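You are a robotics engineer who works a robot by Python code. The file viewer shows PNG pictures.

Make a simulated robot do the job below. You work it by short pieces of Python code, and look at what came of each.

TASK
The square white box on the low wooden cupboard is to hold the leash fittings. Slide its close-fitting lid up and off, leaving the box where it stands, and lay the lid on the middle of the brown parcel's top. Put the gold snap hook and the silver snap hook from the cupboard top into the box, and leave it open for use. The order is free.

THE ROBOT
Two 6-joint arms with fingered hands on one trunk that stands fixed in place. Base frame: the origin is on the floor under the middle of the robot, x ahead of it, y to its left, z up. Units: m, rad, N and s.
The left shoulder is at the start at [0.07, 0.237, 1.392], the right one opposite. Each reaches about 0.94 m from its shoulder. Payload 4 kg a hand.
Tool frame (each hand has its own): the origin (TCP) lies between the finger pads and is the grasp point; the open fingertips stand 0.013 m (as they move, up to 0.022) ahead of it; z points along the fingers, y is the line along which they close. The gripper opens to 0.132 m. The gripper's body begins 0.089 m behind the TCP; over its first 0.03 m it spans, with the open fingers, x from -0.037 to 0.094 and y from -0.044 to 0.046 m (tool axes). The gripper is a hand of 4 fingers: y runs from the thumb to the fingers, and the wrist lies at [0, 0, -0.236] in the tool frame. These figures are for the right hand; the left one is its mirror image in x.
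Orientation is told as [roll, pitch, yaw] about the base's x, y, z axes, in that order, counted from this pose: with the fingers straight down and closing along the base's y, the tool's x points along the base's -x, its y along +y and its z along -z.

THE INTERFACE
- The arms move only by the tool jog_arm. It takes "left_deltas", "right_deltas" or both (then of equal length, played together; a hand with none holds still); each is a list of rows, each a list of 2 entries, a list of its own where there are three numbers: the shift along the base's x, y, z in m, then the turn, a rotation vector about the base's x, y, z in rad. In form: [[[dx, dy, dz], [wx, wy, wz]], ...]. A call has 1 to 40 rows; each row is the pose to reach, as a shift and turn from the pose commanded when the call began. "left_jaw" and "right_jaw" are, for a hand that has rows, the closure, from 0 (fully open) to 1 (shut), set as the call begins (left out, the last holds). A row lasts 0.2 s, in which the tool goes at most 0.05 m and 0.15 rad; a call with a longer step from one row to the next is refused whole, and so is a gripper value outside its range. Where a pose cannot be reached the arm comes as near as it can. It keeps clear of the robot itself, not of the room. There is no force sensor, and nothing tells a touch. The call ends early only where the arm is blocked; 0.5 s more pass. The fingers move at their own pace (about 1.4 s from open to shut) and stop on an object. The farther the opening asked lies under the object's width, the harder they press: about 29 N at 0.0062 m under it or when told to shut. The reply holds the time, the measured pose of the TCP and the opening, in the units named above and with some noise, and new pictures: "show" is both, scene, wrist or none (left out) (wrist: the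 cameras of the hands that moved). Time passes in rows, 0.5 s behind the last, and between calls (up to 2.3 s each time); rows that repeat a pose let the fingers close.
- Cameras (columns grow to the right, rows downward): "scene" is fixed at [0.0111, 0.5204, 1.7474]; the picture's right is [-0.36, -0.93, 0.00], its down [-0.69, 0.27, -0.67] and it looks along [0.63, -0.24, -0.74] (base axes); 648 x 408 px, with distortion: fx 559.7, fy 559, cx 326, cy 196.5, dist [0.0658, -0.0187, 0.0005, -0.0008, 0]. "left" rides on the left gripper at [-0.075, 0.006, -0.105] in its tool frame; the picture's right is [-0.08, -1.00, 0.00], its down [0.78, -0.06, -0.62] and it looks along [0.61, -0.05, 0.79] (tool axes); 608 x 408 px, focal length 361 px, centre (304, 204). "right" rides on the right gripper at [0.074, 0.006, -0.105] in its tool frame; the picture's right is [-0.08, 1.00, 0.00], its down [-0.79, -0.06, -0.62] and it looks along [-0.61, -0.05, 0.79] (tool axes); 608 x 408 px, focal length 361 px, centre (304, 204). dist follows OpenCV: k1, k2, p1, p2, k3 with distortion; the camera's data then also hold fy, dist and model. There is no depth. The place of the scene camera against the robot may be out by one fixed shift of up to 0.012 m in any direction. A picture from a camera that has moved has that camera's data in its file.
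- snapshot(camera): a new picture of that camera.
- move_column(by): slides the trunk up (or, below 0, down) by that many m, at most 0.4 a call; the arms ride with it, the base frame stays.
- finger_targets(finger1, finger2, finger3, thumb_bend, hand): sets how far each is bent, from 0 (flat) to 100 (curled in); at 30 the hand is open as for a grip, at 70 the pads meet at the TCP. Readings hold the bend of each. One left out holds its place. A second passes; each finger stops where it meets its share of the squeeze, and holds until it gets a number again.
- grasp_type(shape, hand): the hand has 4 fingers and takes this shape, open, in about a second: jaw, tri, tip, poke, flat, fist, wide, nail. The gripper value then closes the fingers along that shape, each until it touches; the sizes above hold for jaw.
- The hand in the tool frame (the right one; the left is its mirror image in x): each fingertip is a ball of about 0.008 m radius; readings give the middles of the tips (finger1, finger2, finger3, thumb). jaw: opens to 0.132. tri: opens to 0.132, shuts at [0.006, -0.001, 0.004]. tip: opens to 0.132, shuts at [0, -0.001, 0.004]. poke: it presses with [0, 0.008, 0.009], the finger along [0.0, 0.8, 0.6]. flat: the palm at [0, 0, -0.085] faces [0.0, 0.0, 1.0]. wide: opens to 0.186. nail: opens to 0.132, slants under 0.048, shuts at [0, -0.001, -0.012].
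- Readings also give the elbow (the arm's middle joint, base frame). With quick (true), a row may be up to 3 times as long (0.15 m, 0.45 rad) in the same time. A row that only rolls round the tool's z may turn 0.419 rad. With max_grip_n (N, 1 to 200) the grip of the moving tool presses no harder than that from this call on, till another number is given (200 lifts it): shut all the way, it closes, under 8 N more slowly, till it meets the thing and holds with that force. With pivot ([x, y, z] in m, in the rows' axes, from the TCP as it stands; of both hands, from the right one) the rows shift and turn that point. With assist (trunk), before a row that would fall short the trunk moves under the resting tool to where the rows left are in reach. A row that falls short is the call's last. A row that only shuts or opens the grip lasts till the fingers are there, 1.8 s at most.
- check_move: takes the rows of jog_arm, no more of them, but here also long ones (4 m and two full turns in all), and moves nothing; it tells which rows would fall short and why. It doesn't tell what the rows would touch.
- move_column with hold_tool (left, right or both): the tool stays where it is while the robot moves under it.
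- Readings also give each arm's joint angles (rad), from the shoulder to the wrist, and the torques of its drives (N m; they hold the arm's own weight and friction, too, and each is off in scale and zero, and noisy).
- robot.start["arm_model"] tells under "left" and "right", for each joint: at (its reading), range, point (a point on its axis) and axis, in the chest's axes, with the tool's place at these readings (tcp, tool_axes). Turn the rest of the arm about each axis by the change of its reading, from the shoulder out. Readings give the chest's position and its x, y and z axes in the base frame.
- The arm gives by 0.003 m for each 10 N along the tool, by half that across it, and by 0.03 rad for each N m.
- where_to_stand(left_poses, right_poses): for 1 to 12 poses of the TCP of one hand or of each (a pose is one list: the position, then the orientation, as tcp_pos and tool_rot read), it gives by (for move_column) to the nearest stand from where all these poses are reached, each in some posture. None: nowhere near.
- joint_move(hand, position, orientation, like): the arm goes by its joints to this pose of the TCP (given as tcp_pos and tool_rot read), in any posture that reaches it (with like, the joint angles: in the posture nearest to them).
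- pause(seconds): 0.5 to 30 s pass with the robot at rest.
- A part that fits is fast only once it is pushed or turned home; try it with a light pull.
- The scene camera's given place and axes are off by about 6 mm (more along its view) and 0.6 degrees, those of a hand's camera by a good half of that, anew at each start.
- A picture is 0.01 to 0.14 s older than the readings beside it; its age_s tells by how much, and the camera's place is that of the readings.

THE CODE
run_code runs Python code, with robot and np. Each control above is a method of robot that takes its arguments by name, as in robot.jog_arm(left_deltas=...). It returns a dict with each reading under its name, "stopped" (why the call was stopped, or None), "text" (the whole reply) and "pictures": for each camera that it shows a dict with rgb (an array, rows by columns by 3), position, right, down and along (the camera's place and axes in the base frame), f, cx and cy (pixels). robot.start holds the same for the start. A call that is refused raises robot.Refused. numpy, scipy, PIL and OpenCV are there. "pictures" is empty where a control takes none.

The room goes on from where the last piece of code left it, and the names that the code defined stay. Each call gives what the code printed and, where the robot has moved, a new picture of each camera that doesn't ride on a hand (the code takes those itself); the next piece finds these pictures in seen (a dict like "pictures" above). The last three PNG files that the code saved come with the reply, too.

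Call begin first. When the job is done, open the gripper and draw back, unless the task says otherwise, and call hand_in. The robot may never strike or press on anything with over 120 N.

Request:
begin()

```text
The code runs in /workdir/runs/start0.
time_s: 0.0
left_tcp_pos: [0.4342, 0.505, 1.1218]
left_tool_rot: [0.0, 0.0, -0.001]
left_finger_gap: 0.1318
left_shape: jaw
left_bend: [30.0, 30.0, 30.0, 30.0]
left_fingertips: [[-0.0225, 0.0741, 0.0045], [-0.0006, 0.0736, 0.0054], [0.0231, 0.074, 0.0048], [0.0005, -0.0762, 0.0047]]
left_joint angles: [-0.216, 1.735, 0.0, 1.918, -1.491, 1.311, -1.216]
left_joint torques: [9.52, 16.56, -0.85, -0.7, -0.05, 0.03, -0.1]
left_elbow: [0.1138, 0.5913, 1.4439]
right_tcp_pos: [0.4343, -0.3692, 1.1117]
right_tool_rot: [0.0, -0.001, 0.001]
right_finger_gap: 0.132
right_shape: jaw
right_bend: [30.0, 30.0, 30.0, 30.0]
right_fingertips: [[0.0235, 0.0737, 0.0047], [0.0003, 0.0739, 0.0049], [-0.0227, 0.0743, 0.0051], [0.0, -0.075, 0.0043]]
right_joint angles: [-0.541, 2.414, 0.0, 2.142, -1.141, 0.679, 2.18]
right_joint torques: [11.75, 8.8, 0.11, -3.85, 0.1, 0.04, -0.01]
right_elbow: [0.2322, -0.4741, 1.6034]
trunk travel left (down, up): [-0.875, 0.065]
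chest position: [0.001, 0.0003, 1.3923]
chest axes: [[1.0, -0.0002, -0.0003], [0.0002, 1.0, -0.0001], [0.0003, 0.0001, 1.0]]
at 0 s; pictures: scene
```

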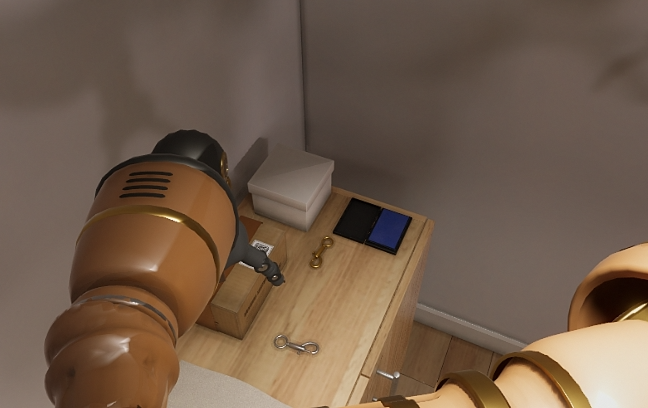

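```python
from PIL import Image
import cv2, json
print(robot.start.keys())
print(robot.start['text'])
print(robot.start['arm_model'])
def save(p,name,s=1):
    im=Image.fromarray(p['rgb'])
    if s!=1: im=im.resize((int(im.width*s),int(im.height*s)),Image.LANCZOS)
    im.save(name)
for c in ['left','right','scene']:
    r=robot.snapshot(camera=c)
    p=r['pictures'][c]
    print(c,{k:v for k,v in p.items() if k!='rgb'})
    save(p,c+'.png',2)
```

```text
dict_keys(['stopped', 'text', 'time_s', 'left_tcp_pos', 'left_tool_rot', 'left_finger_gap', 'left_shape', 'left_bend', 'left_fingertips', 'left_joint angles', 'left_joint torques', 'left_elbow', 'right_tcp_pos', 'right_tool_rot', 'right_finger_gap', 'right_shape', 'right_bend', 'right_fingertips', 'right_joint angles', 'right_joint torques', 'right_elbow', 'trunk travel left (down, up)', 'chest position', 'chest axes', 'pictures', 'arm_model'])
time_s: 0.0
left_tcp_pos: [0.4342, 0.505, 1.1218]
left_tool_rot: [0.0, 0.0, -0.001]
left_finger_gap: 0.1318
left_shape: jaw
left_bend: [30.0, 30.0, 30.0, 30.0]
left_fingertips: [[-0.0225, 0.0741, 0.0045], [-0.0006, 0.0736, 0.0054], [0.0231, 0.074, 0.0048], [0.0005, -0.0762, 0.0047]]
left_joint angles: [-0.216, 1.735, 0.0, 1.918, -1.491, 1.311, -1.216]
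left_joint torques: [9.52, 16.56, -0.85, -0.7, -0.05, 0.03, -0.1]
left_elbow: [0.1138, 0.5913, 1.4439]
right_tcp_pos: [0.4343, -0.3692, 1.1117]
right_tool_rot: [0.0, -0.001, 0.001]
right_finger_gap: 0.132
right_shape: jaw
right_bend: [30.0, 30.0, 30.0, 30.0]
right_fingertips: [[0.0235, 0.0737, 0.0047], [0.0003, 0.0739, 0.0049], [-0.0227, 0.0743, 0.0051], [0.0, -0.075, 0.0043]]
right_joint angles: [-0.541, 2.414, 0.0, 2.142, -1.141, 0.679, 2.18]
right_joint torques: [11.75, 8.8, 0.11, -3.85, 0.1, 0.04, -0.01]
right_elbow: [0.2322, -0.4741, 1.6034]
trunk travel left (down, up): [-0.875, 0.065]
chest position: [0.001, 0.0003, 1.3923]
chest axes: [[1.0, -0.0002, -0.0003], [0.0002, 1.0, -0.0001], [0.0003, 0.0001, 1.0]]
{'left': {'at': [-0.21625, 1.73556, 0.0, 1.91777, -1.49016, 1.31144, -1.21684], 'range': [[-1.15192, 2.96706], [-0.40143, 2.56563], [0.0, 0.0], [0.03491, 2.51327], [-2.86234, 2.86234], [-2.00713, 2.00713], [-3.00197, 3.00197]], 'point': [[0.0696, 0.1637, 0.0003], [0.0696, 0.2366, 0.0003], [0.0734, 0.3427, 0.0175], [0.1128, 0.5902, 0.051], [0.2233, 0.5825, 0.0255], [0.4339, 0.5046, -0.034], [0.4339, 0.5046, -0.089]], 'axis': [[0.0, -1.0, -0.0001], [0.9768, 0.0, -0.2142], [0.0, 0.0, 0.0], [-0.2113, 0.1641, -0.9635], [-0.9067, 0.3354, 0.256], [0.3469, 0.9379, 0.0001], [-0.0005, 0.0001, 1.0]], 'slides': [False, False, False, False, False, False, False], 'tcp': [0.434, 0.5046, -0.2703], 'tool_axes': [[-1.0, 0.0003, -0.0005], [0.0003, 1.0, -0.0001], [0.0005, -0.0001, -1.0]]}, 'right': {'at': [-0.54018, 2.41309, 0.0, 2.14169, -1.14145, 0.67823, 2.17974], 'range': [[-1.15192, 2.96706], [-0.40143, 2.56563], [0.0, 0.0], [0.03491, 2.51327], [-2.86234, 2.86234], [-2.00713, 2.00713], [-3.00197, 3.00197]], 'point': [[0.0696, -0.1638, 0.0003], [0.0696, -0.2368, 0.0003], [0.1109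, -0.3084, 0.0691], [0.2339, -0.4754, 0.2136], [0.3147, -0.4536, 0.1366], [0.4342, -0.37, -0.0442], [0.4342, -0.37, -0.0992]], 'axis': [[0.0, -1.0, -0.0001], [-0.8577, 0.0, 0.5141], [0.0, 0.0, 0.0], [0.3423, 0.7461, 0.5711], [0.5145, 0.3598, -0.7784], [-0.5724, 0.82, 0.0007], [0.0, 0.0009, -1.0]], 'slides': [False, False, False, False, False, False, False], 'tcp': [0.4343, -0.3698, -0.2805], 'tool_axes': [[-1.0, -0.0004, 0.0], [-0.0004, 1.0, 0.0009], [0.0, 0.0009, -1.0]]}}
left {'position': array([0.5104, 0.5086, 1.2258]), 'right': array([ 0.0768, -0.997 , -0.    ]), 'down': array([-0.7846, -0.0605,  0.6171]), 'along': array([-0.6152, -0.0473, -0.7869]), 'f': 361.4, 'cx': 304.0, 'cy': 204.0, 'age_s': 0.025}
right {'position': array([ 0.3623, -0.3634,  1.2143]), 'right': array([7.75e-02, 9.97e-01, 4.00e-04]), 'down': array([ 0.7859, -0.0613,  0.6153]), 'along': array([ 0.6134, -0.0474, -0.7883]), 'f': 361.4, 'cx': 304.0, 'cy': 204.0, 'age_s': 0.035}
scene {'position': array([0.0111, 0.5204, 1.7474]), 'right': array([-0.3608, -0.9326,  0.    ]), 'down': array([-0.6883,  0.2663, -0.6748]), 'along': array([ 0.6293, -0.2435, -0.738 ]), 'f': 559.7, 'cx': 326.0, 'cy': 196.5, 'fy': 559.0, 'dist': array([ 0.0658, -0.0187,  0.0005, -0.0008,  0.    ]), 'model': 'radial', 'age_s': 0.082}
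at 0 s; pictures: left.png, right.png, scene.png
```

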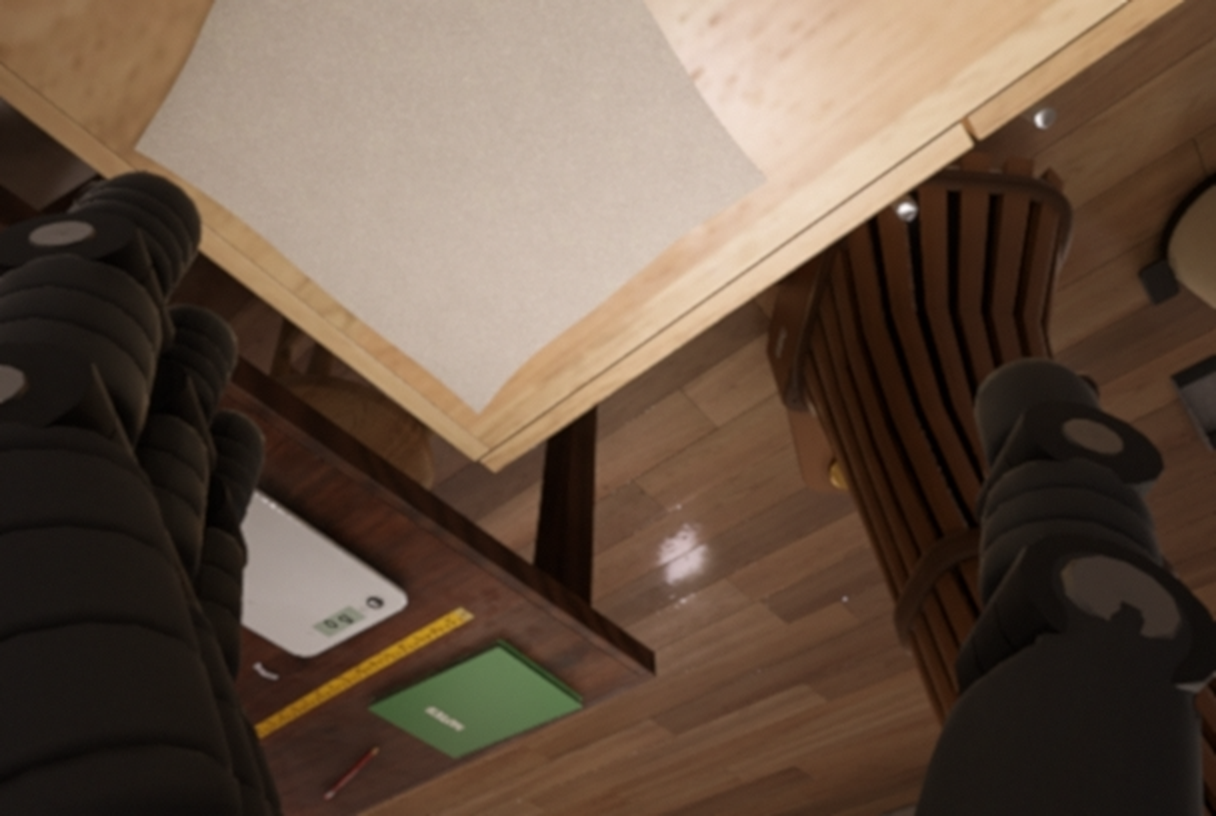

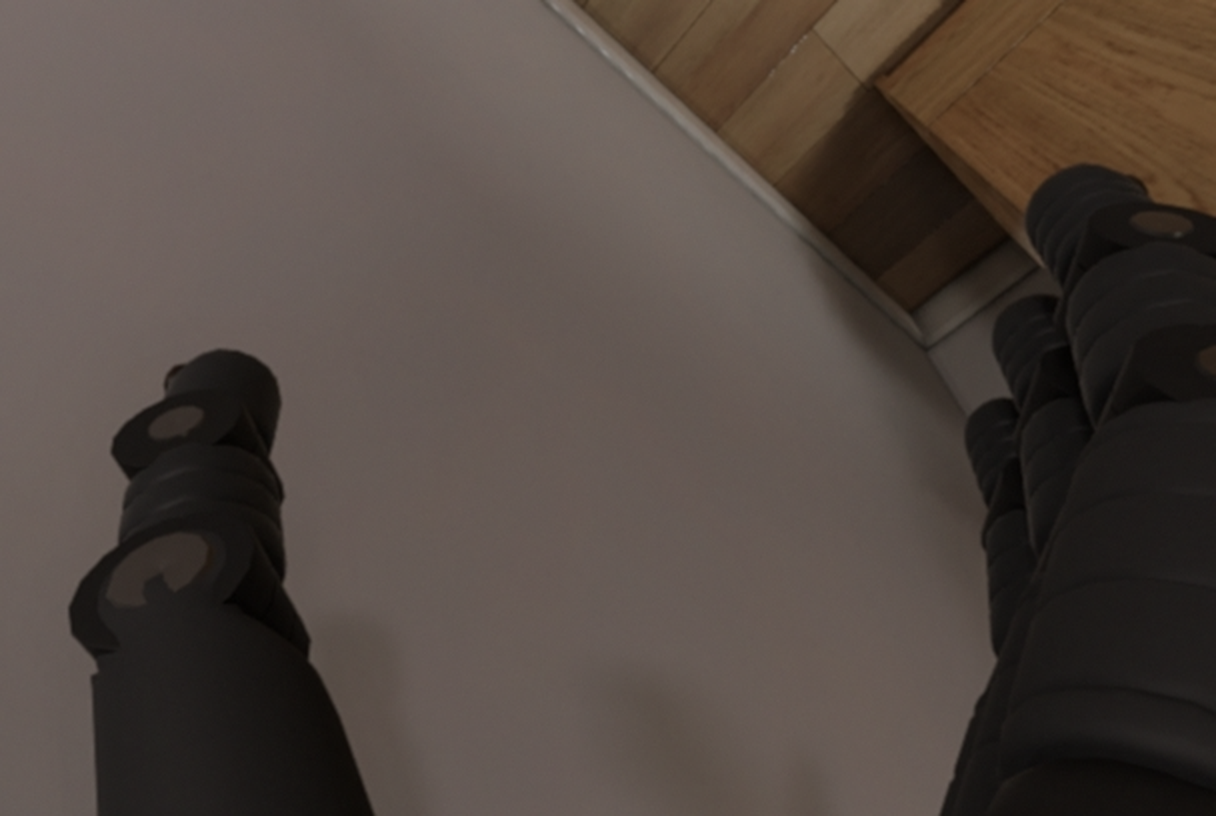

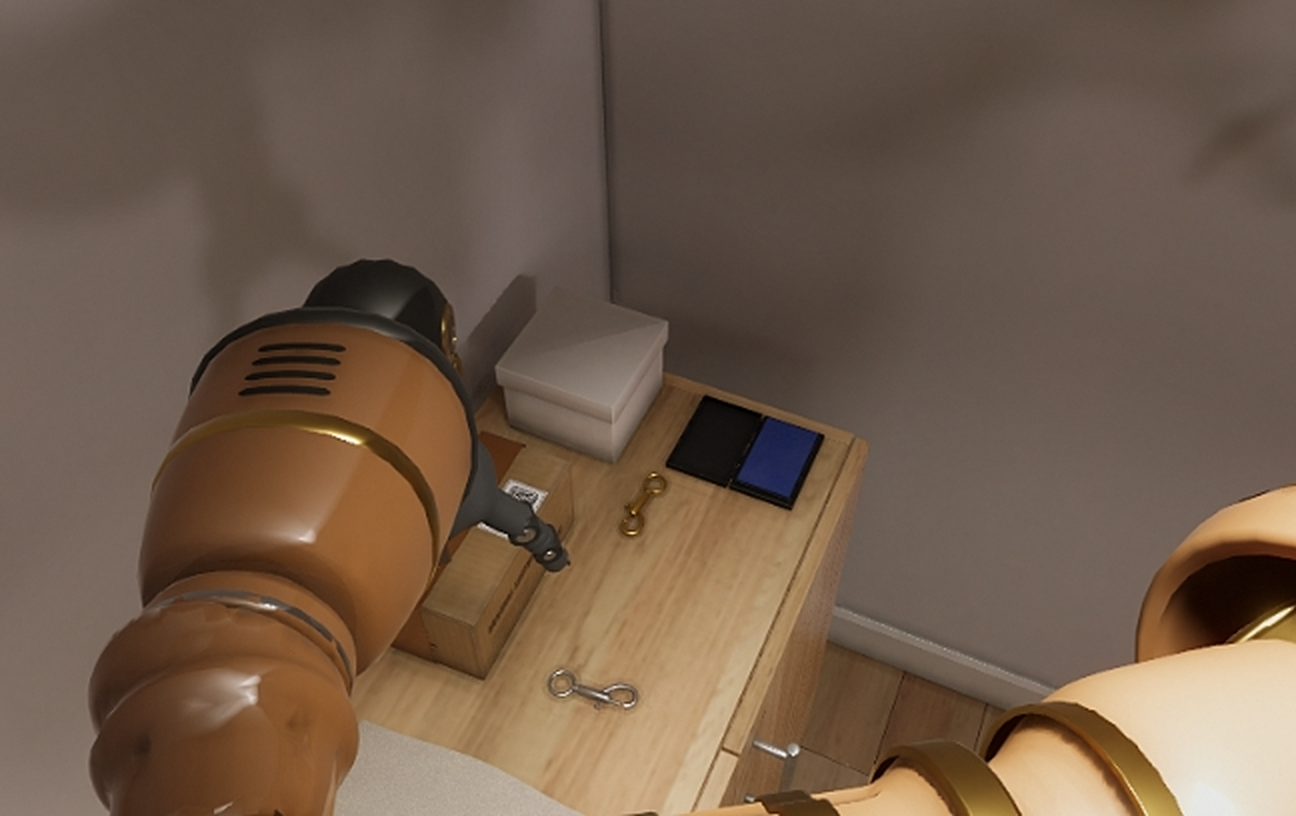

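```python
from scipy.spatial.transform import Rotation as Rot
def ray(p,u,v):
    if 'dist' in p:
        K=np.array([[p['f'],0,p['cx']],[0,p['fy'],p['cy']],[0,0,1]])
        x,y=cv2.undistortPoints(np.array([[[u,v]]],float),K,np.array(p['dist'],float))[0,0]
    else:
        x,y=(u-p['cx'])/p['f'],(v-p['cy'])/p['f']
    d=np.array(p['along'])+x*np.array(p['right'])+y*np.array(p['down'])
    return np.array(p['position']),d/np.linalg.norm(d)
def onz(p,u,v,z):
    o,d=ray(p,u,v); return o+d*(z-o[2])/d[2]
def proj(p,X):
    d=np.array(X)-p['position']
    x,y,z=d@p['right'],d@p['down'],d@p['along']
    x/=z;y/=z
    if 'dist' in p:
        k1,k2,p1,p2,k3=p['dist']; r2=x*x+y*y; f=1+k1*r2+k2*r2*r2+k3*r2**3
        x,y=x*f+2*p1*x*y+p2*(r2+2*x*x), y*f+p1*(r2+2*y*y)+2*p2*x*y
        return np.array([p['cx']+p['f']*x,p['cy']+p['fy']*y])
    return np.array([p['cx']+p['f']*x,p['cy']+p['f']*y])
def tri(obs):
    A=np.zeros((3,3));b=np.zeros(3);R=[]
    for p,u,v in obs:
        o,d=ray(p,u,v);M=np.eye(3)-np.outer(d,d);A+=M;b+=M@o;R.append((o,M))
    X=np.linalg.solve(A,b)
    return X,[round(float(np.linalg.norm(M@(X-o))),4) for o,M in R]
np.set_printoptions(precision=4,suppress=True)
P0={c:robot.snapshot(camera=c)['pictures'][c] for c in ['left','right','scene']}
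print(tri([(P0['left'],965/2,123/2),(P0['scene'],723/2,749/2)]))
print(tri([(P0['left'],1043/2,118/2),(P0['scene'],793/2,750/2)]))
for z in [0.85,0.9,0.95]:
    print(z)
    for n,(u,v) in dict(boxnear=(612,462),boxleft=(512,425),boxright=(662,388),gold=(643,505),silver=(592,690),parcelnear=(485,678),parcelfar=(573,525),cupcorner=(868,441),gap=(723,749)).items():
        print('  ',n,onz(P0['scene'],u/2,v/2,z))
```

```text
(array([0.3993, 0.3002, 0.8022]), [0.0036, 0.0036])
(array([0.3941, 0.23  , 0.7569]), [0.0036, 0.0036])
0.85
   boxnear [0.7014 0.2974 0.85  ]
   boxleft [0.7869 0.3789 0.85  ]
   boxright [0.7793 0.2115 0.85  ]
   gold [0.6386 0.2872 0.85  ]
   silver [0.4681 0.3995 0.85  ]
   parcelnear [0.513  0.4831 0.85  ]
   parcelfar [0.6407 0.3597 0.85  ]
   cupcorner [0.6317 0.0387 0.85  ]
   gap [0.3779 0.3147 0.85  ]
0.9
   boxnear [0.663  0.3098 0.9   ]
   boxleft [0.7437 0.3868 0.9   ]
   boxright [0.7365 0.2287 0.9   ]
   gold [0.6037 0.3002 0.9   ]
   silver [0.4426 0.4062 0.9   ]
   parcelnear [0.4851 0.4852 0.9   ]
   parcelfar [0.6056 0.3687 0.9   ]
   cupcorner [0.5971 0.0655 0.9   ]
   gap [0.3575 0.3261 0.9   ]
0.95
   boxnear [0.6245 0.3222 0.95  ]
   boxleft [0.7005 0.3947 0.95  ]
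   boxright [0.6937 0.2459 0.95  ]
   gold [0.5687 0.3132 0.95  ]
   silver [0.4171 0.413  0.95  ]
   parcelnear [0.4571 0.4872 0.95  ]
   parcelfar [0.5705 0.3776 0.95  ]
   cupcorner [0.5626 0.0923 0.95  ]
   gap [0.3371 0.3376 0.95  ]
at 0 s; pictures: none, as the robot has not moved
```

```python
z=0.80
for n,(u,v) in dict(boxnear=(612,462),boxleft=(512,425),boxright=(662,388),gold=(643,505),silver=(592,690),parcelnear=(485,678),parcelfar=(573,525),parcelleft=(393,646),cupcorner=(868,441),gap=(723,749),backedge=(668,372)).items():
    print('  ',n,onz(P0['scene'],u/2,v/2,z))
for n,(u,v) in dict(corner=(495,472),gap=(965,123),side=(0,95),front=(1185,0)).items():
    print('  L',n,onz(P0['left'],u/2,v/2,z))
for z in [0.86,0.87,0.88,0.89,0.9]:
    print(z,[onz(P0['scene'],u/2,v/2,z) for u,v in [(611,406),(497,368),(559,288),(668,322)]])
# wall baseboard
for u,v in [(835,640),(1050,712)]: print('floor/wall',onz(P0['scene'],u/2,v/2,0))
for u,v in [(575,0),(915,312),(1005,243)]: print('floor/wall R',onz(P0['right'],u/2,v/2,0))
for u,v in [(603,0),(612,295)]:
    print(ray(P0['scene'],u/2,v/2))
```

```text
boxnear [0.7399 0.2849 0.8   ]
   boxleft [0.8302 0.371  0.8   ]
   boxright [0.8221 0.1943 0.8   ]
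   gold [0.6736 0.2742 0.8   ]
   silver [0.4935 0.3928 0.8   ]
   parcelnear [0.541 0.481 0.8  ]
   parcelfar [0.6758 0.3507 0.8   ]
   parcelleft [0.6049 0.5529 0.8   ]
   cupcorner [0.6663 0.0118 0.8   ]
   gap [0.3984 0.3032 0.8   ]
   backedge [0.8432 0.1784 0.8   ]
  L corner [0.1053 0.5686 0.8   ]
  L gap [0.3997 0.2954 0.8   ]
  L side [0.373  0.8388 0.8   ]
  L front [0.4688 0.2051 0.8   ]
0.86 [array([0.766, 0.275, 0.86 ]), array([0.8637, 0.3725, 0.86  ]), array([0.9631, 0.2691, 0.86  ]), array([0.8636, 0.171 , 0.86  ])]
0.87 [array([0.7575, 0.2778, 0.87  ]), array([0.8541, 0.3741, 0.87  ]), array([0.9524, 0.2719, 0.87  ]), array([0.854 , 0.1749, 0.87  ])]
0.88 [array([0.749 , 0.2805, 0.88  ]), array([0.8445, 0.3758, 0.88  ]), array([0.9417, 0.2747, 0.88  ]), array([0.8444, 0.1788, 0.88  ])]
0.89 [array([0.7405, 0.2833, 0.89  ]), array([0.8349, 0.3775, 0.89  ]), array([0.9309, 0.2775, 0.89  ]), array([0.8348, 0.1828, 0.89  ])]
0.9 [array([0.732 , 0.2861, 0.9   ]), array([0.8252, 0.3791, 0.9   ]), array([0.9202, 0.2804, 0.9   ]), array([0.8252, 0.1867, 0.9   ])]
floor/wall [ 0.8376 -0.1435  0.    ]
floor/wall [ 0.5921 -0.4137  0.    ]
floor/wall R [ 0.5401 -0.4258  0.    ]
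floor/wall R [1.1188 0.1729 0.    ]
floor/wall R [0.9855 0.309  0.    ]
(array([0.0111, 0.5204, 1.7474]), array([ 0.835 , -0.2792, -0.4741]))
(array([0.0111, 0.5204, 1.7474]), array([ 0.6994, -0.2325, -0.6759]))
at 0 s; pictures: none, as the robot has not moved
```

```python
from scipy.optimize import least_squares
R0=np.diag([-1.,1,-1])
def Rrpy(r): return Rot.from_euler('xyz',r).as_matrix()@R0
def rpy(R): return Rot.from_matrix(R@R0.T).as_euler('xyz')
AM=robot.start['arm_model']
def fk(h,q,chest_z=1.3923,full=False):
    m=AM[h];R=np.eye(3);t=np.zeros(3);pts=[]
    for i in range(7):
        ax=np.array(m['axis'][i]);pt=np.array(m['point'][i])
        pts.append(R@pt+t)
        if np.linalg.norm(ax)<.5: continue
        Ri=Rot.from_rotvec(ax/np.linalg.norm(ax)*(q[i]-m['at'][i])).as_matrix()
        t=R@(pt-Ri@pt)+t;R=R@Ri
    off=np.array([0,0,chest_z])
    p=R@np.array(m['tcp'])+t+off;Rt=R@np.array(m['tool_axes']).T
    if full: return p,Rt,np.array(pts)+off
    return p,Rt
def ik(h,p,R,q0,cz):
    rg=np.array(AM[h]['range']);idx=[0,1,3,4,5,6]
    def f(x):
        q=np.zeros(7);q[idx]=x;pp,RR=fk(h,q,cz)
        return np.r_[pp-p,0.3*Rot.from_matrix(RR@R.T).as_rotvec()]
    x0=np.clip(np.array(q0)[idx],rg[idx,0]+1e-4,rg[idx,1]-1e-4)
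    s=least_squares(f,x0,bounds=(rg[idx,0],rg[idx,1]))
    q=np.zeros(7);q[idx]=s.x
    return q,np.linalg.norm(s.fun)
last=robot.start
CMD={h:[np.array(last[h+'_tcp_pos']),Rrpy(last[h+'_tool_rot'])] for h in ['left','right']}
def sync(h):
    CMD[h]=[np.array(last[h+'_tcp_pos']),Rrpy(last[h+'_tool_rot'])]
def rows_for(h,wps,step=0.03,rstep=0.12):
    p0,Ra=CMD[h];rows=[];pc,Rc=p0,Ra
    for p,R in wps:
        p=pc if p is None else np.array(p,float);R=Rc if R is None else R
        w=Rot.from_matrix(R@Rc.T).as_rotvec()
        n=max(1,int(np.ceil(max(np.linalg.norm(p-pc)/step,np.linalg.norm(w)/rstep)-1e-6)))
        for i in range(1,n+1):
            pi=pc+(p-pc)*i/n;Ri=Rot.from_rotvec(w*i/n).as_matrix()@Rc
            rows.append((pi,Ri))
        pc,Rc=p,R
    return rows
def rel(h,rows):
    p0,Ra=CMD[h]
    return [[(p-p0).tolist(),Rot.from_matrix(R@Ra.T).as_rotvec().tolist()] for p,R in rows]
def status(h):
    r=last
    print(h,'pos',r[h+'_tcp_pos'],'rot',r[h+'_tool_rot'],'gap',r[h+'_finger_gap'],'err',np.array(r[h+'_tcp_pos'])-CMD[h][0],'q',r[h+'_joint angles'],'chest',r['chest position'][2],'t',r['time_s'])
def go(h,wps,step=0.03,rstep=0.12,jaw=None,hold=0,quiet=False,**kw):
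    global last
    rows=rows_for(h,wps,step,rstep);rows+= [rows[-1]]*hold
    while rows:
        ch,rows=rows[:40],rows[40:]
        a={h+'_deltas':rel(h,ch)};a.update(kw)
        if jaw is not None: a[h+'_jaw']=jaw
        last=robot.jog_arm(**a)
        CMD[h]=[ch[-1][0],ch[-1][1]]
        if last['stopped'] or 'short' in last['text']:
            print('STOP',last['stopped']);print(last['text']);sync(h);return False
    if not quiet: status(h)
    return True
def chk(h,wps):
    rows=rows_for(h,wps,0.1,0.4)
    r=robot.check_move(**{h+'_deltas':rel(h,rows)});print(r['text'])
def snap(c,name=None,s=2):
    p=robot.snapshot(camera=c)['pictures'][c]
    if name: save(p,name+'.png',s)
    return p
print(fk('left',last['left_joint angles'],full=True))
def Ryaw(deg): return Rrpy([0,0,np.radians(deg)])
for pos in [(0.5,0.3,1.1),(0.55,0.25,1.08)]:
  for y in [0,110,223]:
    q,e=ik('left',np.array(pos),Ryaw(y),np.array(last['left_joint angles'])+np.r_[0,0,0,0,0,0,np.radians(y)],1.3923);print(pos,y,q,e,fk('left',q,full=True)[2][3])
chk('left',[((0.47,0.40,1.12),Ryaw(110)),((0.5,0.3,1.1),Ryaw(210))])
```

```text
(array([0.4342, 0.5046, 1.1219]), array([[-1.    , -0.0002,  0.0014],
       [-0.0002,  1.    , -0.0001],
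       [-0.0014, -0.0001, -1.    ]]), array([[0.0696, 0.1637, 1.3926],
       [0.0696, 0.2366, 1.3926],
       [0.0734, 0.3427, 1.4097],
       [0.1127, 0.5902, 1.4431],
       [0.2232, 0.5825, 1.4176],
       [0.4339, 0.5045, 1.3582],
       [0.4339, 0.5046, 1.3032]]))
(0.5, 0.3, 1.1) 0 [-0.6338  2.5656  0.      2.0676 -0.8404  0.4694 -1.1656] 0.055794529181726726 [0.2728 0.4318 1.6163]
(0.5, 0.3, 1.1) 110 [-0.6339  2.5656  0.      2.0675 -0.8403  0.4694  0.7541] 0.055797710496233215 [0.2728 0.4318 1.6163]
(0.5, 0.3, 1.1) 223 [-0.6339  2.5656  0.      2.0675 -0.8404  0.4694  2.7264] 0.055772111878949086 [0.2728 0.4318 1.6163]
(0.55, 0.25, 1.08) 0 [-0.6942  2.5656  0.      2.0257 -0.6599  0.3525 -1.3515] 0.1125140355517296 [0.2859 0.4318 1.6037]
(0.55, 0.25, 1.08) 110 [-0.6942  2.5656  0.      2.0257 -0.6598  0.3525  0.5683] 0.11251757500488285 [0.2859 0.4318 1.6037]
(0.55, 0.25, 1.08) 223 [-0.6942  2.5656  0.      2.0257 -0.66    0.3525  2.5406] 0.11249246370795284 [0.2859 0.4318 1.6037]
left hand would fall short: row 7, 8, 9, 10 (row 7: joint 2 at its end (1 is at the shoulder); short by 0.012 m and 0.175 rad; no clear posture reaches the last pose from here; it does with the tool turned by [-0.14, -0.506, 0.0] rad about the base axes; with assist the robot looks for a place from which the rows are in reach)
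left fingertips at the last pose, as now bent (base frame): [[0.517, 0.224, 1.095], [0.537, 0.236, 1.095], [0.557, 0.247, 1.095], [0.462, 0.365, 1.096]]
at 0 s; pictures: scene
```

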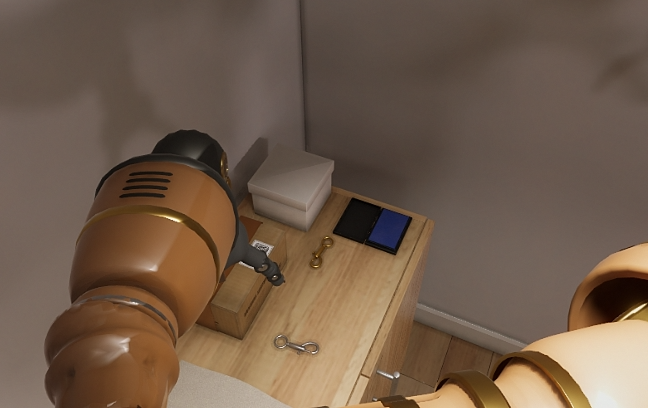

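```python
rng=np.random.default_rng(0)
def ikall(h,p,R,cz,n=14):
    rg=np.array(AM[h]['range']);out=[];best=(9,None)
    for i in range(n):
        q0=rg[:,0]+(rg[:,1]-rg[:,0])*rng.random(7)
        q,e=ik(h,np.array(p,float),R,q0,cz)
        if e<best[0]: best=(e,q)
        if e<1e-3 and not any(np.abs(q-o).max()<0.05 for o in out): out.append(q)
    return out,best
th=np.radians(43);B=np.array([np.cos(th),np.sin(th),0]);A=np.array([np.sin(th),-np.cos(th),0]);Z=np.array([0,0,1.])
def lean(R,axis,deg): return Rot.from_rotvec(np.array(axis)*np.radians(deg)).as_matrix()@R
def show(h,name,p,R,cz):
    o,b=ikall(h,p,R,cz)
    print(name,'cz',cz,'toolz',R[:,2], 'none %.3f %s'%b if not o else '')
    for q in o: print('    ',q.round(2),'elbow',fk(h,q,cz,True)[2][3].round(2))
for cz in [1.39,1.25]:
    show('left','view',(0.55,0.25,1.05),Ryaw(223),cz)
    show('left','gold',(0.674,0.274,0.81),Ryaw(43),cz)
    show('left','silver',(0.49,0.39,0.81),Ryaw(-30),cz)
    show('left','lid35',(0.836,0.28,0.875),lean(Ryaw(43),A,35),cz)
for cz in [1.1,1.2]:
    show('left','lid30',(0.836,0.28,0.875),lean(Ryaw(43),A,30),cz)
    show('right','box',np.array((0.836,0.28,0.83))-0.035*B,lean(Ryaw(223),A,70),cz)
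```

```text
view cz 1.39 toolz [ 0.  0. -1.] none 0.070 [ 0.3948  0.0716  0.      1.769   0.0994 -2.0071 -0.7935]
gold cz 1.39 toolz [ 0.  0. -1.] 
     [ 0.83  0.05  0.    0.45  0.04 -1.28  2.27] elbow [0.36 0.26 1.17]
silver cz 1.39 toolz [ 0.  0. -1.] 
     [ 0.14  0.37  0.    1.46  0.36 -1.61  1.01] elbow [0.15 0.36 1.06]
lid35 cz 1.39 toolz [ 0.4195  0.3912 -0.8192] none 0.035 [ 1.0239 -0.0586  0.      0.1783 -0.616  -0.7934  2.6966]
view cz 1.25 toolz [ 0.  0. -1.] none 0.109 [-0.4399  2.5656  0.      2.0414  2.5684 -0.5859 -0.6288]
gold cz 1.25 toolz [ 0.  0. -1.] 
     [ 0.74  0.07  0.    1.04  0.05 -1.78  2.29] elbow [0.33 0.26 1.01]
silver cz 1.25 toolz [ 0.  0. -1.] 
     [ 0.2   0.5   0.    1.77  0.53 -1.94  1.15] elbow [0.16 0.41 0.95]
     [ 0.2   0.5   0.    1.77 -2.62  1.94 -1.99] elbow [0.16 0.41 0.95]
lid35 cz 1.25 toolz [ 0.4195  0.3912 -0.8192] 
     [ 1.06 -0.07  0.    0.51 -0.51 -1.16  2.49] elbow [0.4  0.21 1.1 ]
     [ 1.06 -0.07  0.    0.51  2.63  1.16 -0.66] elbow [0.4  0.21 1.1 ]
lid30 cz 1.1 toolz [ 0.3657  0.341  -0.866 ] 
     [ 1.21 -0.06  0.    0.67 -0.39 -1.51  2.32] elbow [0.42 0.22 1.  ]
     [ 1.21 -0.06  0.    0.67  2.75  1.51 -0.82] elbow [0.42 0.22 1.  ]
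box cz 1.1 toolz [ 0.6872  0.6409 -0.342 ] none 0.062 [ 1.2335 -0.4014  0.      0.0349  1.2741 -0.4353  0.067 ]
lid30 cz 1.2 toolz [ 0.3657  0.341  -0.866 ] none 0.146 [ 0.9178  0.1909  0.      0.9344 -2.8623  1.3748 -1.0401]
box cz 1.2 toolz [ 0.6872  0.6409 -0.342 ] none 0.060 [ 1.0461 -0.4014  0.      0.1142 -1.7383  0.3785  2.9863]
at 0 s; pictures: none, as the robot has not moved
```

```python
def ab(p): p=np.array(p); return np.array([p@A,p@B,p[2]])
def W(a,b,z): return a*A+b*B+z*Z
qc=np.array(last['left_joint angles'])
for pos,l in [((0.55,0.25,1.05),15),((0.52,0.25,1.05),25),((0.52,0.27,1.0),10)]:
    R=lean(Ryaw(223),A,l)
    o,b=ikall('left',pos,R,1.3923)
    print(pos,l,b)
    for q in o:
        print(' q',q.round(2))
        for s in np.linspace(0,1,9):
            p,Rt,pts=fk('left',qc+(q-qc)*s,full=True)
            print('    tcp',p.round(2),ab(p).round(2),'elbow',pts[3].round(2),'wrist',ab(pts[5]).round(2))
```

```text
(0.55, 0.25, 1.05) 15 (np.float64(0.019597752255187353), array([ 0.34  , -0.1409,  0.    ,  1.9303, -0.378 , -2.0071, -0.9971]))
(0.52, 0.25, 1.05) 25 (np.float64(1.6773250210679724e-12), array([ 0.2124, -0.2603,  0.    ,  2.1018, -0.588 , -1.9096, -1.122 ]))
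 q [ 0.21 -0.26  0.    2.1   2.55  1.91  2.02]
    tcp [0.43 0.5  1.12] [-0.07  0.66  1.12] elbow [0.11 0.59 1.44] wrist [-0.07  0.66  1.36]
    tcp [0.39 0.35 1.13] [0.01 0.52 1.13] elbow [0.1  0.59 1.36] wrist [-0.08  0.65  1.31]
    tcp [0.36 0.25 1.24] [0.06 0.43 1.24] elbow [0.09 0.58 1.27] wrist [-0.07  0.63  1.27]
    tcp [0.34 0.26 1.37] [0.04 0.43 1.37] elbow [0.09 0.54 1.19] wrist [-0.04  0.61  1.24]
    tcp [0.33 0.37 1.43] [-0.04  0.49  1.43] elbow [0.1  0.48 1.13] wrist [-0.    0.58  1.21]
    tcp [0.34 0.48 1.38] [-0.12  0.58  1.38] elbow [0.12 0.4  1.08] wrist [0.04 0.55 1.2 ]
    tcp [0.39 0.52 1.25] [-0.11  0.64  1.25] elbow [0.14 0.32 1.05] wrist [0.09 0.52 1.21]
    tcp [0.46 0.44 1.11] [-0.    0.63  1.11] elbow [0.16 0.23 1.04] wrist [0.13 0.49 1.23]
    tcp [0.52 0.25 1.05] [0.17 0.55 1.05] elbow [0.17 0.14 1.06] wrist [0.17 0.45 1.26]
 q [ 0.21 -0.26  0.    2.1  -0.59 -1.91 -1.12]
    tcp [0.43 0.5  1.12] [-0.07  0.66  1.12] elbow [0.11 0.59 1.44] wrist [-0.07  0.66  1.36]
    tcp [0.52 0.4  1.12] [0.06 0.65 1.12] elbow [0.1  0.59 1.36] wrist [-0.08  0.65  1.31]
    tcp [0.59 0.34 1.18] [0.15 0.66 1.18] elbow [0.09 0.58 1.27] wrist [-0.07  0.63  1.27]
    tcp [0.63 0.35 1.26] [0.18 0.7  1.26] elbow [0.09 0.54 1.19] wrist [-0.04  0.61  1.24]
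    tcp [0.64 0.4  1.3 ] [0.15 0.74 1.3 ] elbow [0.1  0.48 1.13] wrist [-0.    0.58  1.21]
    tcp [0.63 0.45 1.27] [0.1  0.77 1.27] elbow [0.12 0.4  1.08] wrist [0.04 0.55 1.2 ]
    tcp [0.6  0.46 1.19] [0.08 0.75 1.19] elbow [0.14 0.32 1.05] wrist [0.09 0.52 1.21]
    tcp [0.57 0.38 1.1 ] [0.11 0.68 1.1 ] elbow [0.16 0.23 1.04] wrist [0.13 0.49 1.23]
    tcp [0.52 0.25 1.05] [0.17 0.55 1.05] elbow [0.17 0.14 1.06] wrist [0.17 0.45 1.26]
(0.52, 0.27, 1.0) 10 (np.float64(0.015755330013912664), array([ 0.2426,  0.0123,  0.    ,  1.9326, -0.1252, -2.0071, -0.8865]))
at 0 s; pictures: none, as the robot has not moved
```

```python
def jm(h,p,R,like):
    global last
    last=robot.joint_move(hand=h,position=list(map(float,p)),orientation=rpy(R).tolist(),like=list(map(float,like)))
    CMD[h]=[np.array(p,float),R]
    if last['stopped']: print(last['text'])
    status(h)
jm('left',(0.52,0.25,1.05),lean(Ryaw(223),A,25),[0.21,-0.26,0,2.1,-0.59,-1.91,-1.12])
V1=snap('left','left');S1=snap('scene','scene')
```

```text
Traceback (most recent call last):
  File "code7", line 8, in <module>
    jm('left',(0.52,0.25,1.05),lean(Ryaw(223),A,25),[0.21,-0.26,0,2.1,-0.59,-1.91,-1.12])
    ~~^^^^^^^^^^^^^^^^^^^^^^^^^^^^^^^^^^^^^^^^^^^^^^^^^^^^^^^^^^^^^^^^^^^^^^^^^^^^^^^^^^^
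  File "code7", line 4, in jm
    last=robot.joint_move(hand=h,position=list(map(float,p)),orientation=rpy(R).tolist(),like=list(map(float,like)))
Refused: it found no way there; nothing moved
at 0 s; pictures: scene
```

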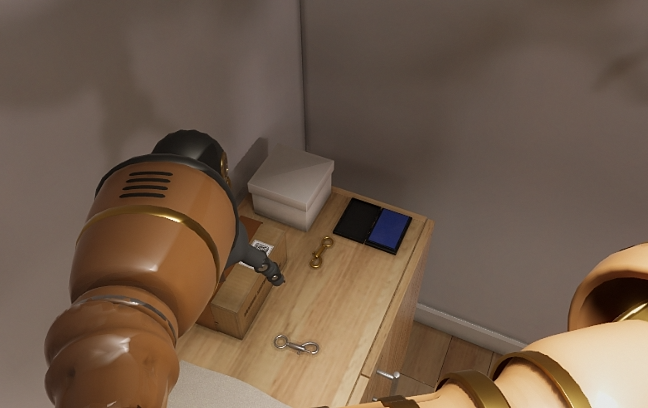

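```python
Rv=lean(Ryaw(223),A,25);pv=np.array((0.56,0.33,1.04))
qf,e=ik('left',pv,Rv,[0.21,-0.0,0,2.1,-0.59,-1.91,-1.12],1.3923);print(qf,e)
qc=np.array(last['left_joint angles'])
for s in np.linspace(0,1,9):
    p,Rt,pts=fk('left',qc+(qf-qc)*s,full=True)
    print('    tcp',p.round(2),ab(p).round(2),'elbow',pts[3].round(2),'wrist',ab(pts[5]).round(2))
qm=qc+(qf-qc)*0.55
p,R=fk('left',qm)
jm('left',p,R,qm)
jm('left',pv,Rv,qf)
V1=snap('left','left');S1=snap('scene','scene')
```

```text
[ 0.2964  0.0992  0.      1.9661 -0.2062 -1.9279 -0.9388] 2.732966259037184e-10
    tcp [0.43 0.5  1.12] [-0.07  0.66  1.12] elbow [0.11 0.59 1.44] wrist [-0.07  0.66  1.36]
    tcp [0.52 0.41 1.13] [0.06 0.66 1.13] elbow [0.1  0.59 1.37] wrist [-0.08  0.66  1.33]
    tcp [0.6  0.36 1.21] [0.14 0.68 1.21] elbow [0.09 0.58 1.3 ] wrist [-0.07  0.65  1.3 ]
    tcp [0.64 0.38 1.29] [0.16 0.73 1.29] elbow [0.1  0.56 1.24] wrist [-0.06  0.64  1.27]
    tcp [0.66 0.45 1.32] [0.12 0.79 1.32] elbow [0.11 0.52 1.18] wrist [-0.03  0.62  1.25]
    tcp [0.65 0.51 1.29] [0.07 0.83 1.29] elbow [0.13 0.47 1.13] wrist [0.01 0.61 1.23]
    tcp [0.64 0.52 1.19] [0.05 0.82 1.19] elbow [0.15 0.41 1.09] wrist [0.05 0.59 1.23]
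    tcp [0.61 0.45 1.1 ] [0.08 0.75 1.1 ] elbow [0.18 0.34 1.07] wrist [0.1  0.56 1.24]
    tcp [0.56 0.33 1.04] [0.14 0.63 1.04] elbow [0.2  0.27 1.06] wrist [0.14 0.53 1.25]
Traceback (most recent call last):
  File "code8", line 10, in <module>
    jm('left',p,R,qm)
    ~~^^^^^^^^^^^^^^^
  File "code7", line 4, in jm
    last=robot.joint_move(hand=h,position=list(map(float,p)),orientation=rpy(R).tolist(),like=list(map(float,like)))
Refused: it found no way there; nothing moved
at 0 s; pictures: scene
```

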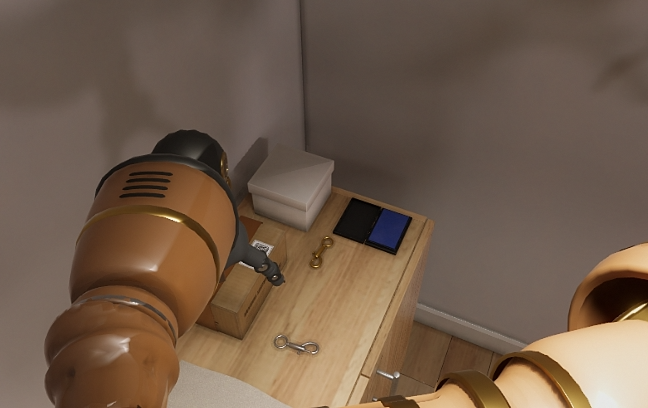

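```python
qc=np.array(last['left_joint angles'])
path=[np.array([-0.2,1.3,0,2.1,-1.4,1.1,-1.2]),np.array([-0.1,0.8,0,2.1,-1.3,0.6,-1.1]),np.array([0.0,0.4,0,2.1,-1.0,0.2,-1.1]),np.array([0.1,0.2,0,2.1,-0.6,-0.5,-1.0]),np.array([0.2,0.1,0,2.05,-0.3,-1.2,-1.0]),qf]
for q in path:
    p,Rt,pts=fk('left',q,full=True)
    print('    tcp',p.round(2),ab(p).round(2),'elbow',pts[3].round(2),'wrist',ab(pts[5]).round(2),rpy(Rt))
for q in path[:1]:
    p,R=fk('left',q)
    try: jm('left',p,R,q)
    except robot.Refused as e: print('refused',e);break
```

```text
tcp [0.43 0.3  1.08] [0.07 0.52 1.08] elbow [0.08 0.58 1.29] wrist [-0.05  0.59  1.27] [-0.6292 -0.1637  0.0484]
    tcp [0.54 0.21 1.19] [0.22 0.54 1.19] elbow [0.08 0.49 1.14] wrist [-0.02  0.55  1.21] [-1.4975 -0.1416  0.6761]
    tcp [0.6  0.23 1.31] [0.24 0.59 1.31] elbow [0.1  0.38 1.06] wrist [0.05 0.52 1.2 ] [-2.1186  0.4173  0.878 ]
    tcp [0.65 0.34 1.28] [0.2  0.71 1.28] elbow [0.14 0.31 1.05] wrist [0.09 0.51 1.22] [-2.7356  1.2971  0.6757]
    tcp [0.65 0.34 1.14] [0.2  0.71 1.14] elbow [0.17 0.27 1.05] wrist [0.12 0.51 1.24] [ 0.3986  1.0794 -2.3132]
    tcp [0.56 0.33 1.04] [0.14 0.63 1.04] elbow [0.2  0.27 1.06] wrist [0.14 0.53 1.25] [-0.      0.4363 -2.3911]
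left pos [0.4312, 0.3037, 1.0802] rot [-0.624, -0.163, 0.047] gap 0.1319 err [-0.0001 -0.0007 -0.0002] q [-0.202, 1.299, 0.0, 2.103, -1.41, 1.101, -1.196] chest 1.3944 t 1.9
at 2 s; pictures: scene
```

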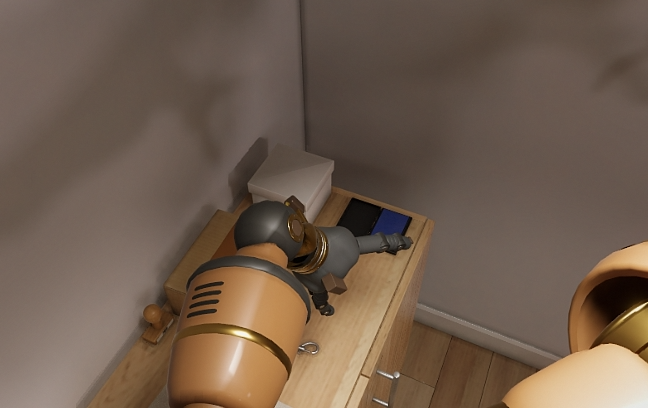

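```python
for q in path[1:]:
    p,R=fk('left',q)
    try: jm('left',p,R,q)
    except robot.Refused as e: print('refused',q,e);break
V1=snap('left','left');S1=snap('scene','scene')
```

```text
left pos [0.5457, 0.2078, 1.1939] rot [-1.498, -0.143, 0.674] gap 0.1319 err [0.0012 0.0008 0.0001] q [-0.918, 2.339, 0.0, 2.1, 1.588, 1.045, 2.953] chest 1.3934 t 8.6
refused [ 0.   0.4  0.   2.1 -1.   0.2 -1.1] it found no way there; nothing moved
at 9 s; pictures: scene, left.png, scene.png
```

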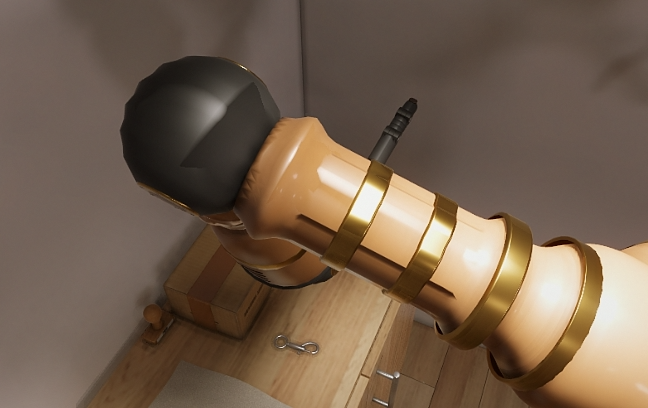

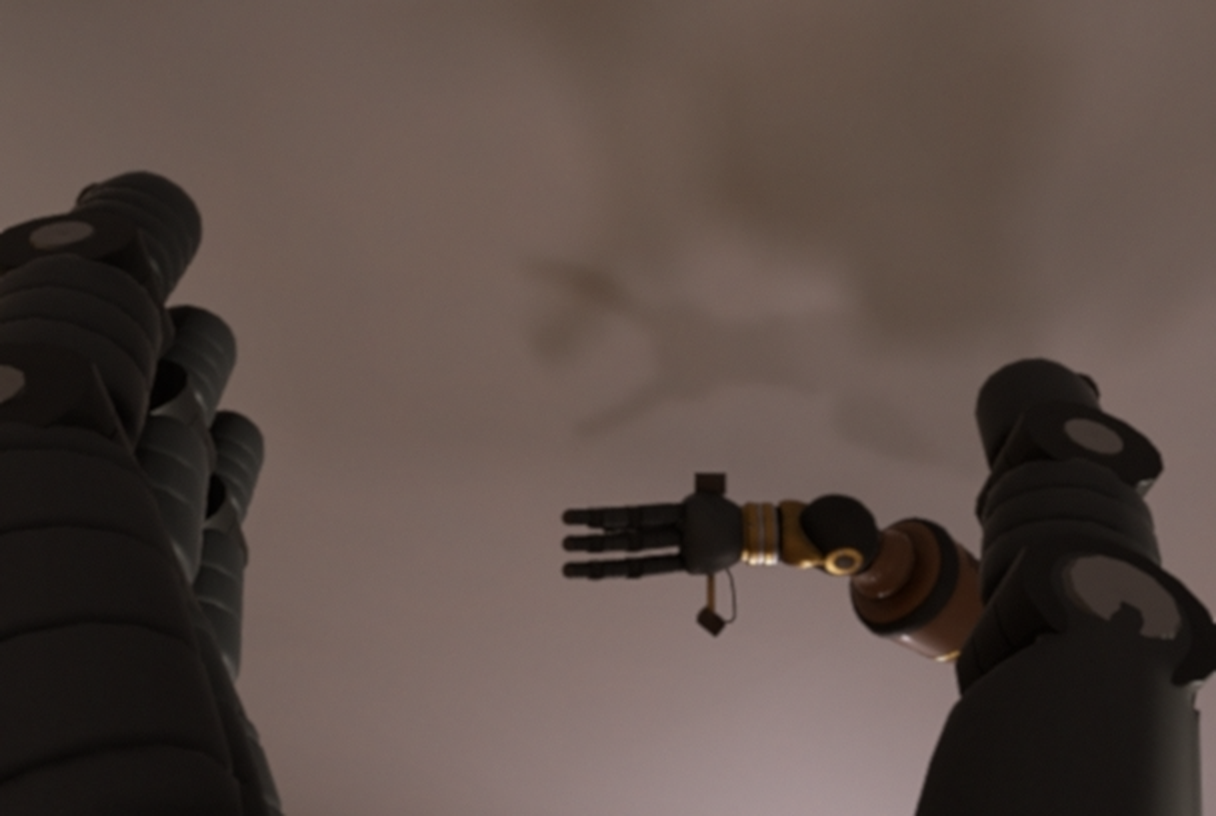

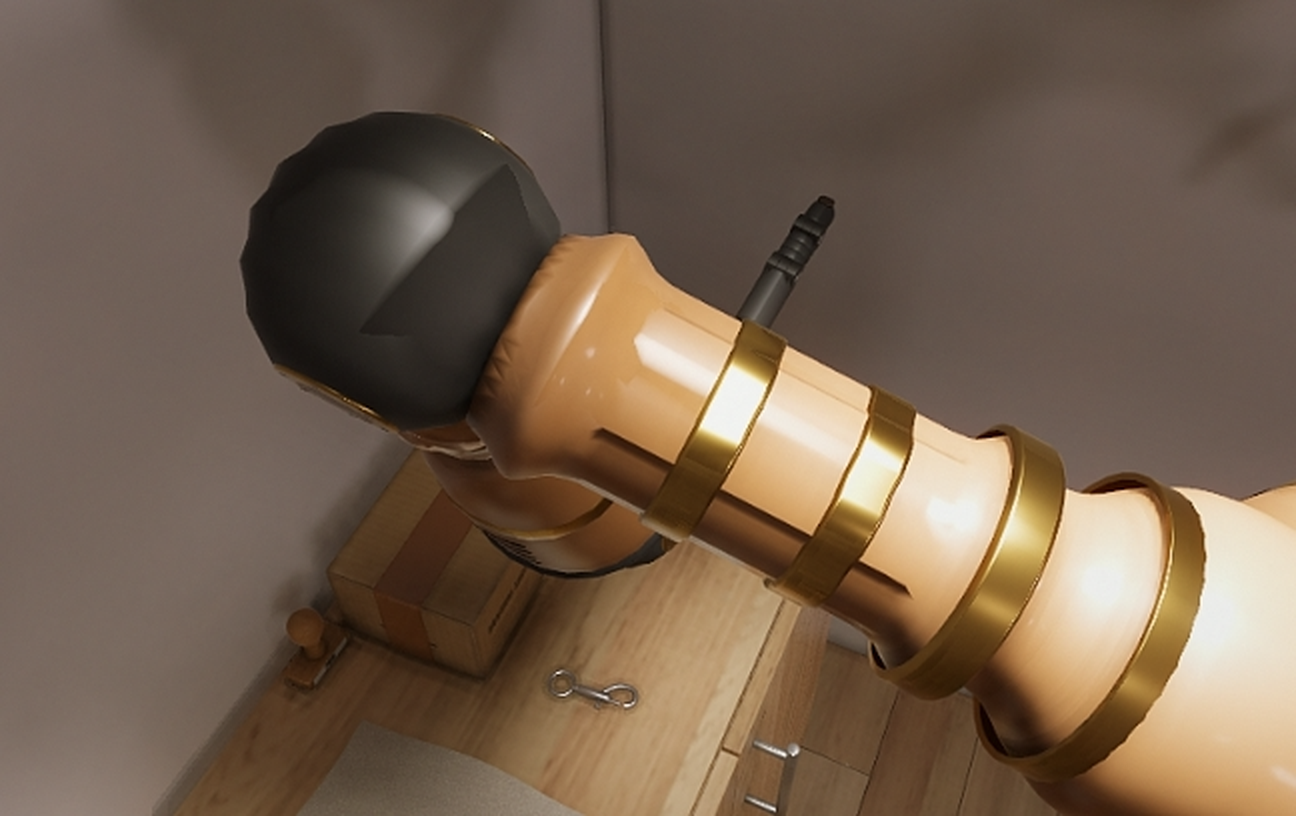

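```python
def pose(p,R): return list(map(float,p))+rpy(R).tolist()
for n,p,R in [('gold',(0.674,0.274,0.81),Ryaw(43)),('gold2',(0.674,0.274,0.81),Ryaw(223)),('silver',(0.49,0.39,0.81),Ryaw(-30)),('lid',(0.836,0.28,0.875),lean(Ryaw(43),A,35)),('view',pv,Rv)]:
    r=robot.where_to_stand(left_poses=[pose(p,R)]);print(n,r['text'])
chk('left',[(pv,Rv)])
chk('left',[((0.6,0.3,0.95),Ryaw(43))])
```

```text
gold by: -0.2
gold2 by: -0.2
silver by: 0.0
lid by: None
view by: 0.0
left hand would fall short: row 2, 3, 4, 5, 6, 7, 8 (row 2: joint 6 at its end (1 is at the shoulder); short by 0.013 m and 0.192 rad; another posture of the arm reaches the last pose; with assist the robot looks for a place from which the rows are in reach)
left fingertips at the last pose, as now bent (base frame): [[0.597, 0.263, 1.026], [0.612, 0.277, 1.035], [0.627, 0.292, 1.045], [0.509, 0.387, 1.036]]
left hand would fall short: row 2, 3, 4 (row 2: joint 6 at its end (1 is at the shoulder); short by 0.067 m and 0.367 rad; another posture of the arm reaches the last pose; with assist the robot looks for a place from which the rows are in reach)
left fingertips at the last pose, as now bent (base frame): [[0.566, 0.37, 0.945], [0.55, 0.354, 0.945], [0.533, 0.338, 0.945], [0.652, 0.244, 0.946]]
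at 9 s; pictures: scene
```

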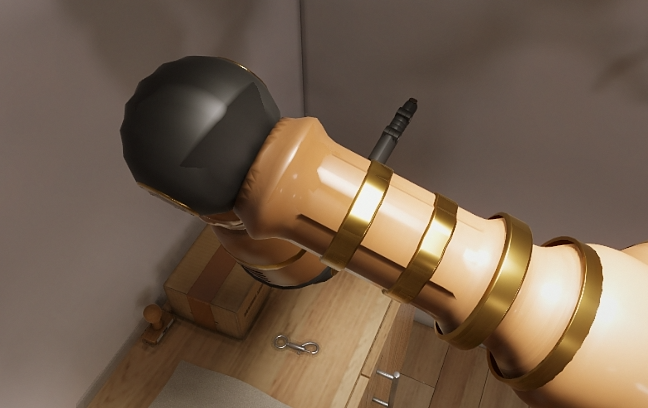

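```python
qc=np.array(last['left_joint angles']);pc=CMD['left'][0]
cands=[]
for q in [[0.2,0.1,0,2.05,-0.6,-1.5,-1.0],[0.2,0.15,0,2.1,-0.9,-1.4,-0.5],[0.1,0.3,0,2.1,-1.2,-1.0,0.0],[0.1,0.3,0,2.1,-1.0,-1.4,0.5],[0.2,0.2,0,2.0,-0.8,-1.7,1.5],[0.1,0.4,0,2.1,1.0,0.8,2.5],[0.1,0.3,0,2.1,2.0,1.2,2.5]]:
    q=np.array(q);p,R=fk('left',q)
    tr=np.array([fk('left',qc+(q-qc)*s)[0] for s in np.linspace(0,1,21)])
    d=(p-pc)/np.linalg.norm(p-pc);dev=np.linalg.norm((tr-pc)-np.outer(np.clip((tr-pc)@d,0,np.linalg.norm(p-pc)),d),axis=1).max()
    print(q,p.round(2),ab(p).round(2),'dev',dev.round(2),'minz',tr[:,2].min().round(2),'maxb',(tr@B).max().round(2))
```

```text
[ 0.2   0.1   0.    2.05 -0.6  -1.5  -1.  ] [0.59 0.41 1.11] [0.1  0.71 1.11] dev 0.04 minz 1.11 maxb 0.75
[ 0.2   0.15  0.    2.1  -0.9  -1.4  -0.5 ] [0.57 0.46 1.2 ] [0.05 0.73 1.2 ] dev 0.07 minz 1.14 maxb 0.77
[ 0.1  0.3  0.   2.1 -1.2 -1.   0. ] [0.57 0.48 1.3 ] [0.04 0.74 1.3 ] dev 0.08 minz 1.16 maxb 0.76
[ 0.1  0.3  0.   2.1 -1.  -1.4  0.5] [0.53 0.51 1.21] [-0.01  0.74  1.21] dev 0.09 minz 1.13 maxb 0.77
[ 0.2  0.2  0.   2.  -0.8 -1.7  1.5] [0.53 0.48 1.11] [0.01 0.72 1.11] dev 0.08 minz 1.11 maxb 0.78
[0.1 0.4 0.  2.1 1.  0.8 2.5] [0.5  0.39 1.45] [0.06 0.63 1.45] dev 0.04 minz 1.19 maxb 0.65
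[0.1 0.3 0.  2.1 2.  1.2 2.5] [0.55 0.5  1.26] [0.01 0.74 1.26] dev 0.1 minz 1.19 maxb 0.75
at 9 s; pictures: none, as the robot has not moved
```

```python
for q in [[0.25,0.1,0,2.05,0.15,-1.6,-0.8],[0.25,0.15,0,2.05,0.0,-1.7,0.5],[0.2,0.15,0,2.1,0.3,-1.4,1.0],[0.3,0.1,0,1.9,0.2,-1.7,2.0]]:
    q=np.array(q);p,R=fk('left',q)
    tr=np.array([fk('left',qc+(q-qc)*s)[0] for s in np.linspace(0,1,21)])
    print(q,p.round(2),ab(p).round(2),'minz',tr[:,2].min().round(2),'maxb',(tr@B).max().round(2))
    if (tr@B).max()>0.8: continue
    try: jm('left',p,R,q);break
    except robot.Refused as e: print('refused',e)
```

```text
[ 0.25  0.1   0.    2.05  0.15 -1.6  -0.8 ] [0.62 0.25 1.08] [0.24 0.62 1.08] minz 1.07 maxb 0.68
left pos [0.6149, 0.2452, 1.0769] rot [0.539, 0.464, -2.309] gap 0.1319 err [-0.0002 -0.0001 -0.0006] q [0.248, 0.101, 0.0, 2.051, 0.152, -1.599, -0.798] chest 1.3935 t 15.1
at 15 s; pictures: scene
```

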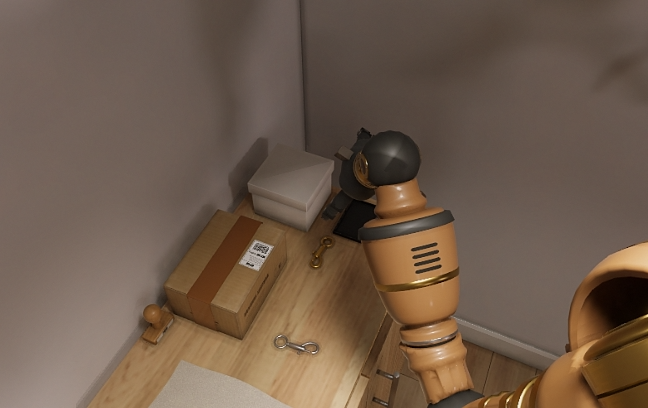

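```python
def crop(p,name,box,s=5):
    im=Image.fromarray(p['rgb']).crop(box);im=im.resize((im.width*s,im.height*s),Image.BICUBIC);im.save(name+'.png')
S1=snap('scene');crop(S1,'scene',(130,130,370,370),5)
V0=snap('left','left0')
print(last['trunk travel left (down, up)'])
R=lean(Ryaw(223),A,15);p=W(0.22,0.62,0.99)
print(p,ik('left',p,R,last['left_joint angles'],1.3935))
chk('left',[(p,R)])
```

```text
[-0.875, 0.065]
[0.6035 0.2619 0.99  ] (array([ 0.4215, -0.0453,  0.    ,  1.655 , -0.2324, -1.8775, -0.8983]), np.float64(2.45950918038191e-10))
every row is in reach
left fingertips at the last pose, as now bent (base frame): [[0.639, 0.194, 0.979], [0.655, 0.209, 0.985], [0.671, 0.224, 0.991], [0.552, 0.318, 0.986]]
at 15 s; pictures: scene, scene.png, left0.png
```

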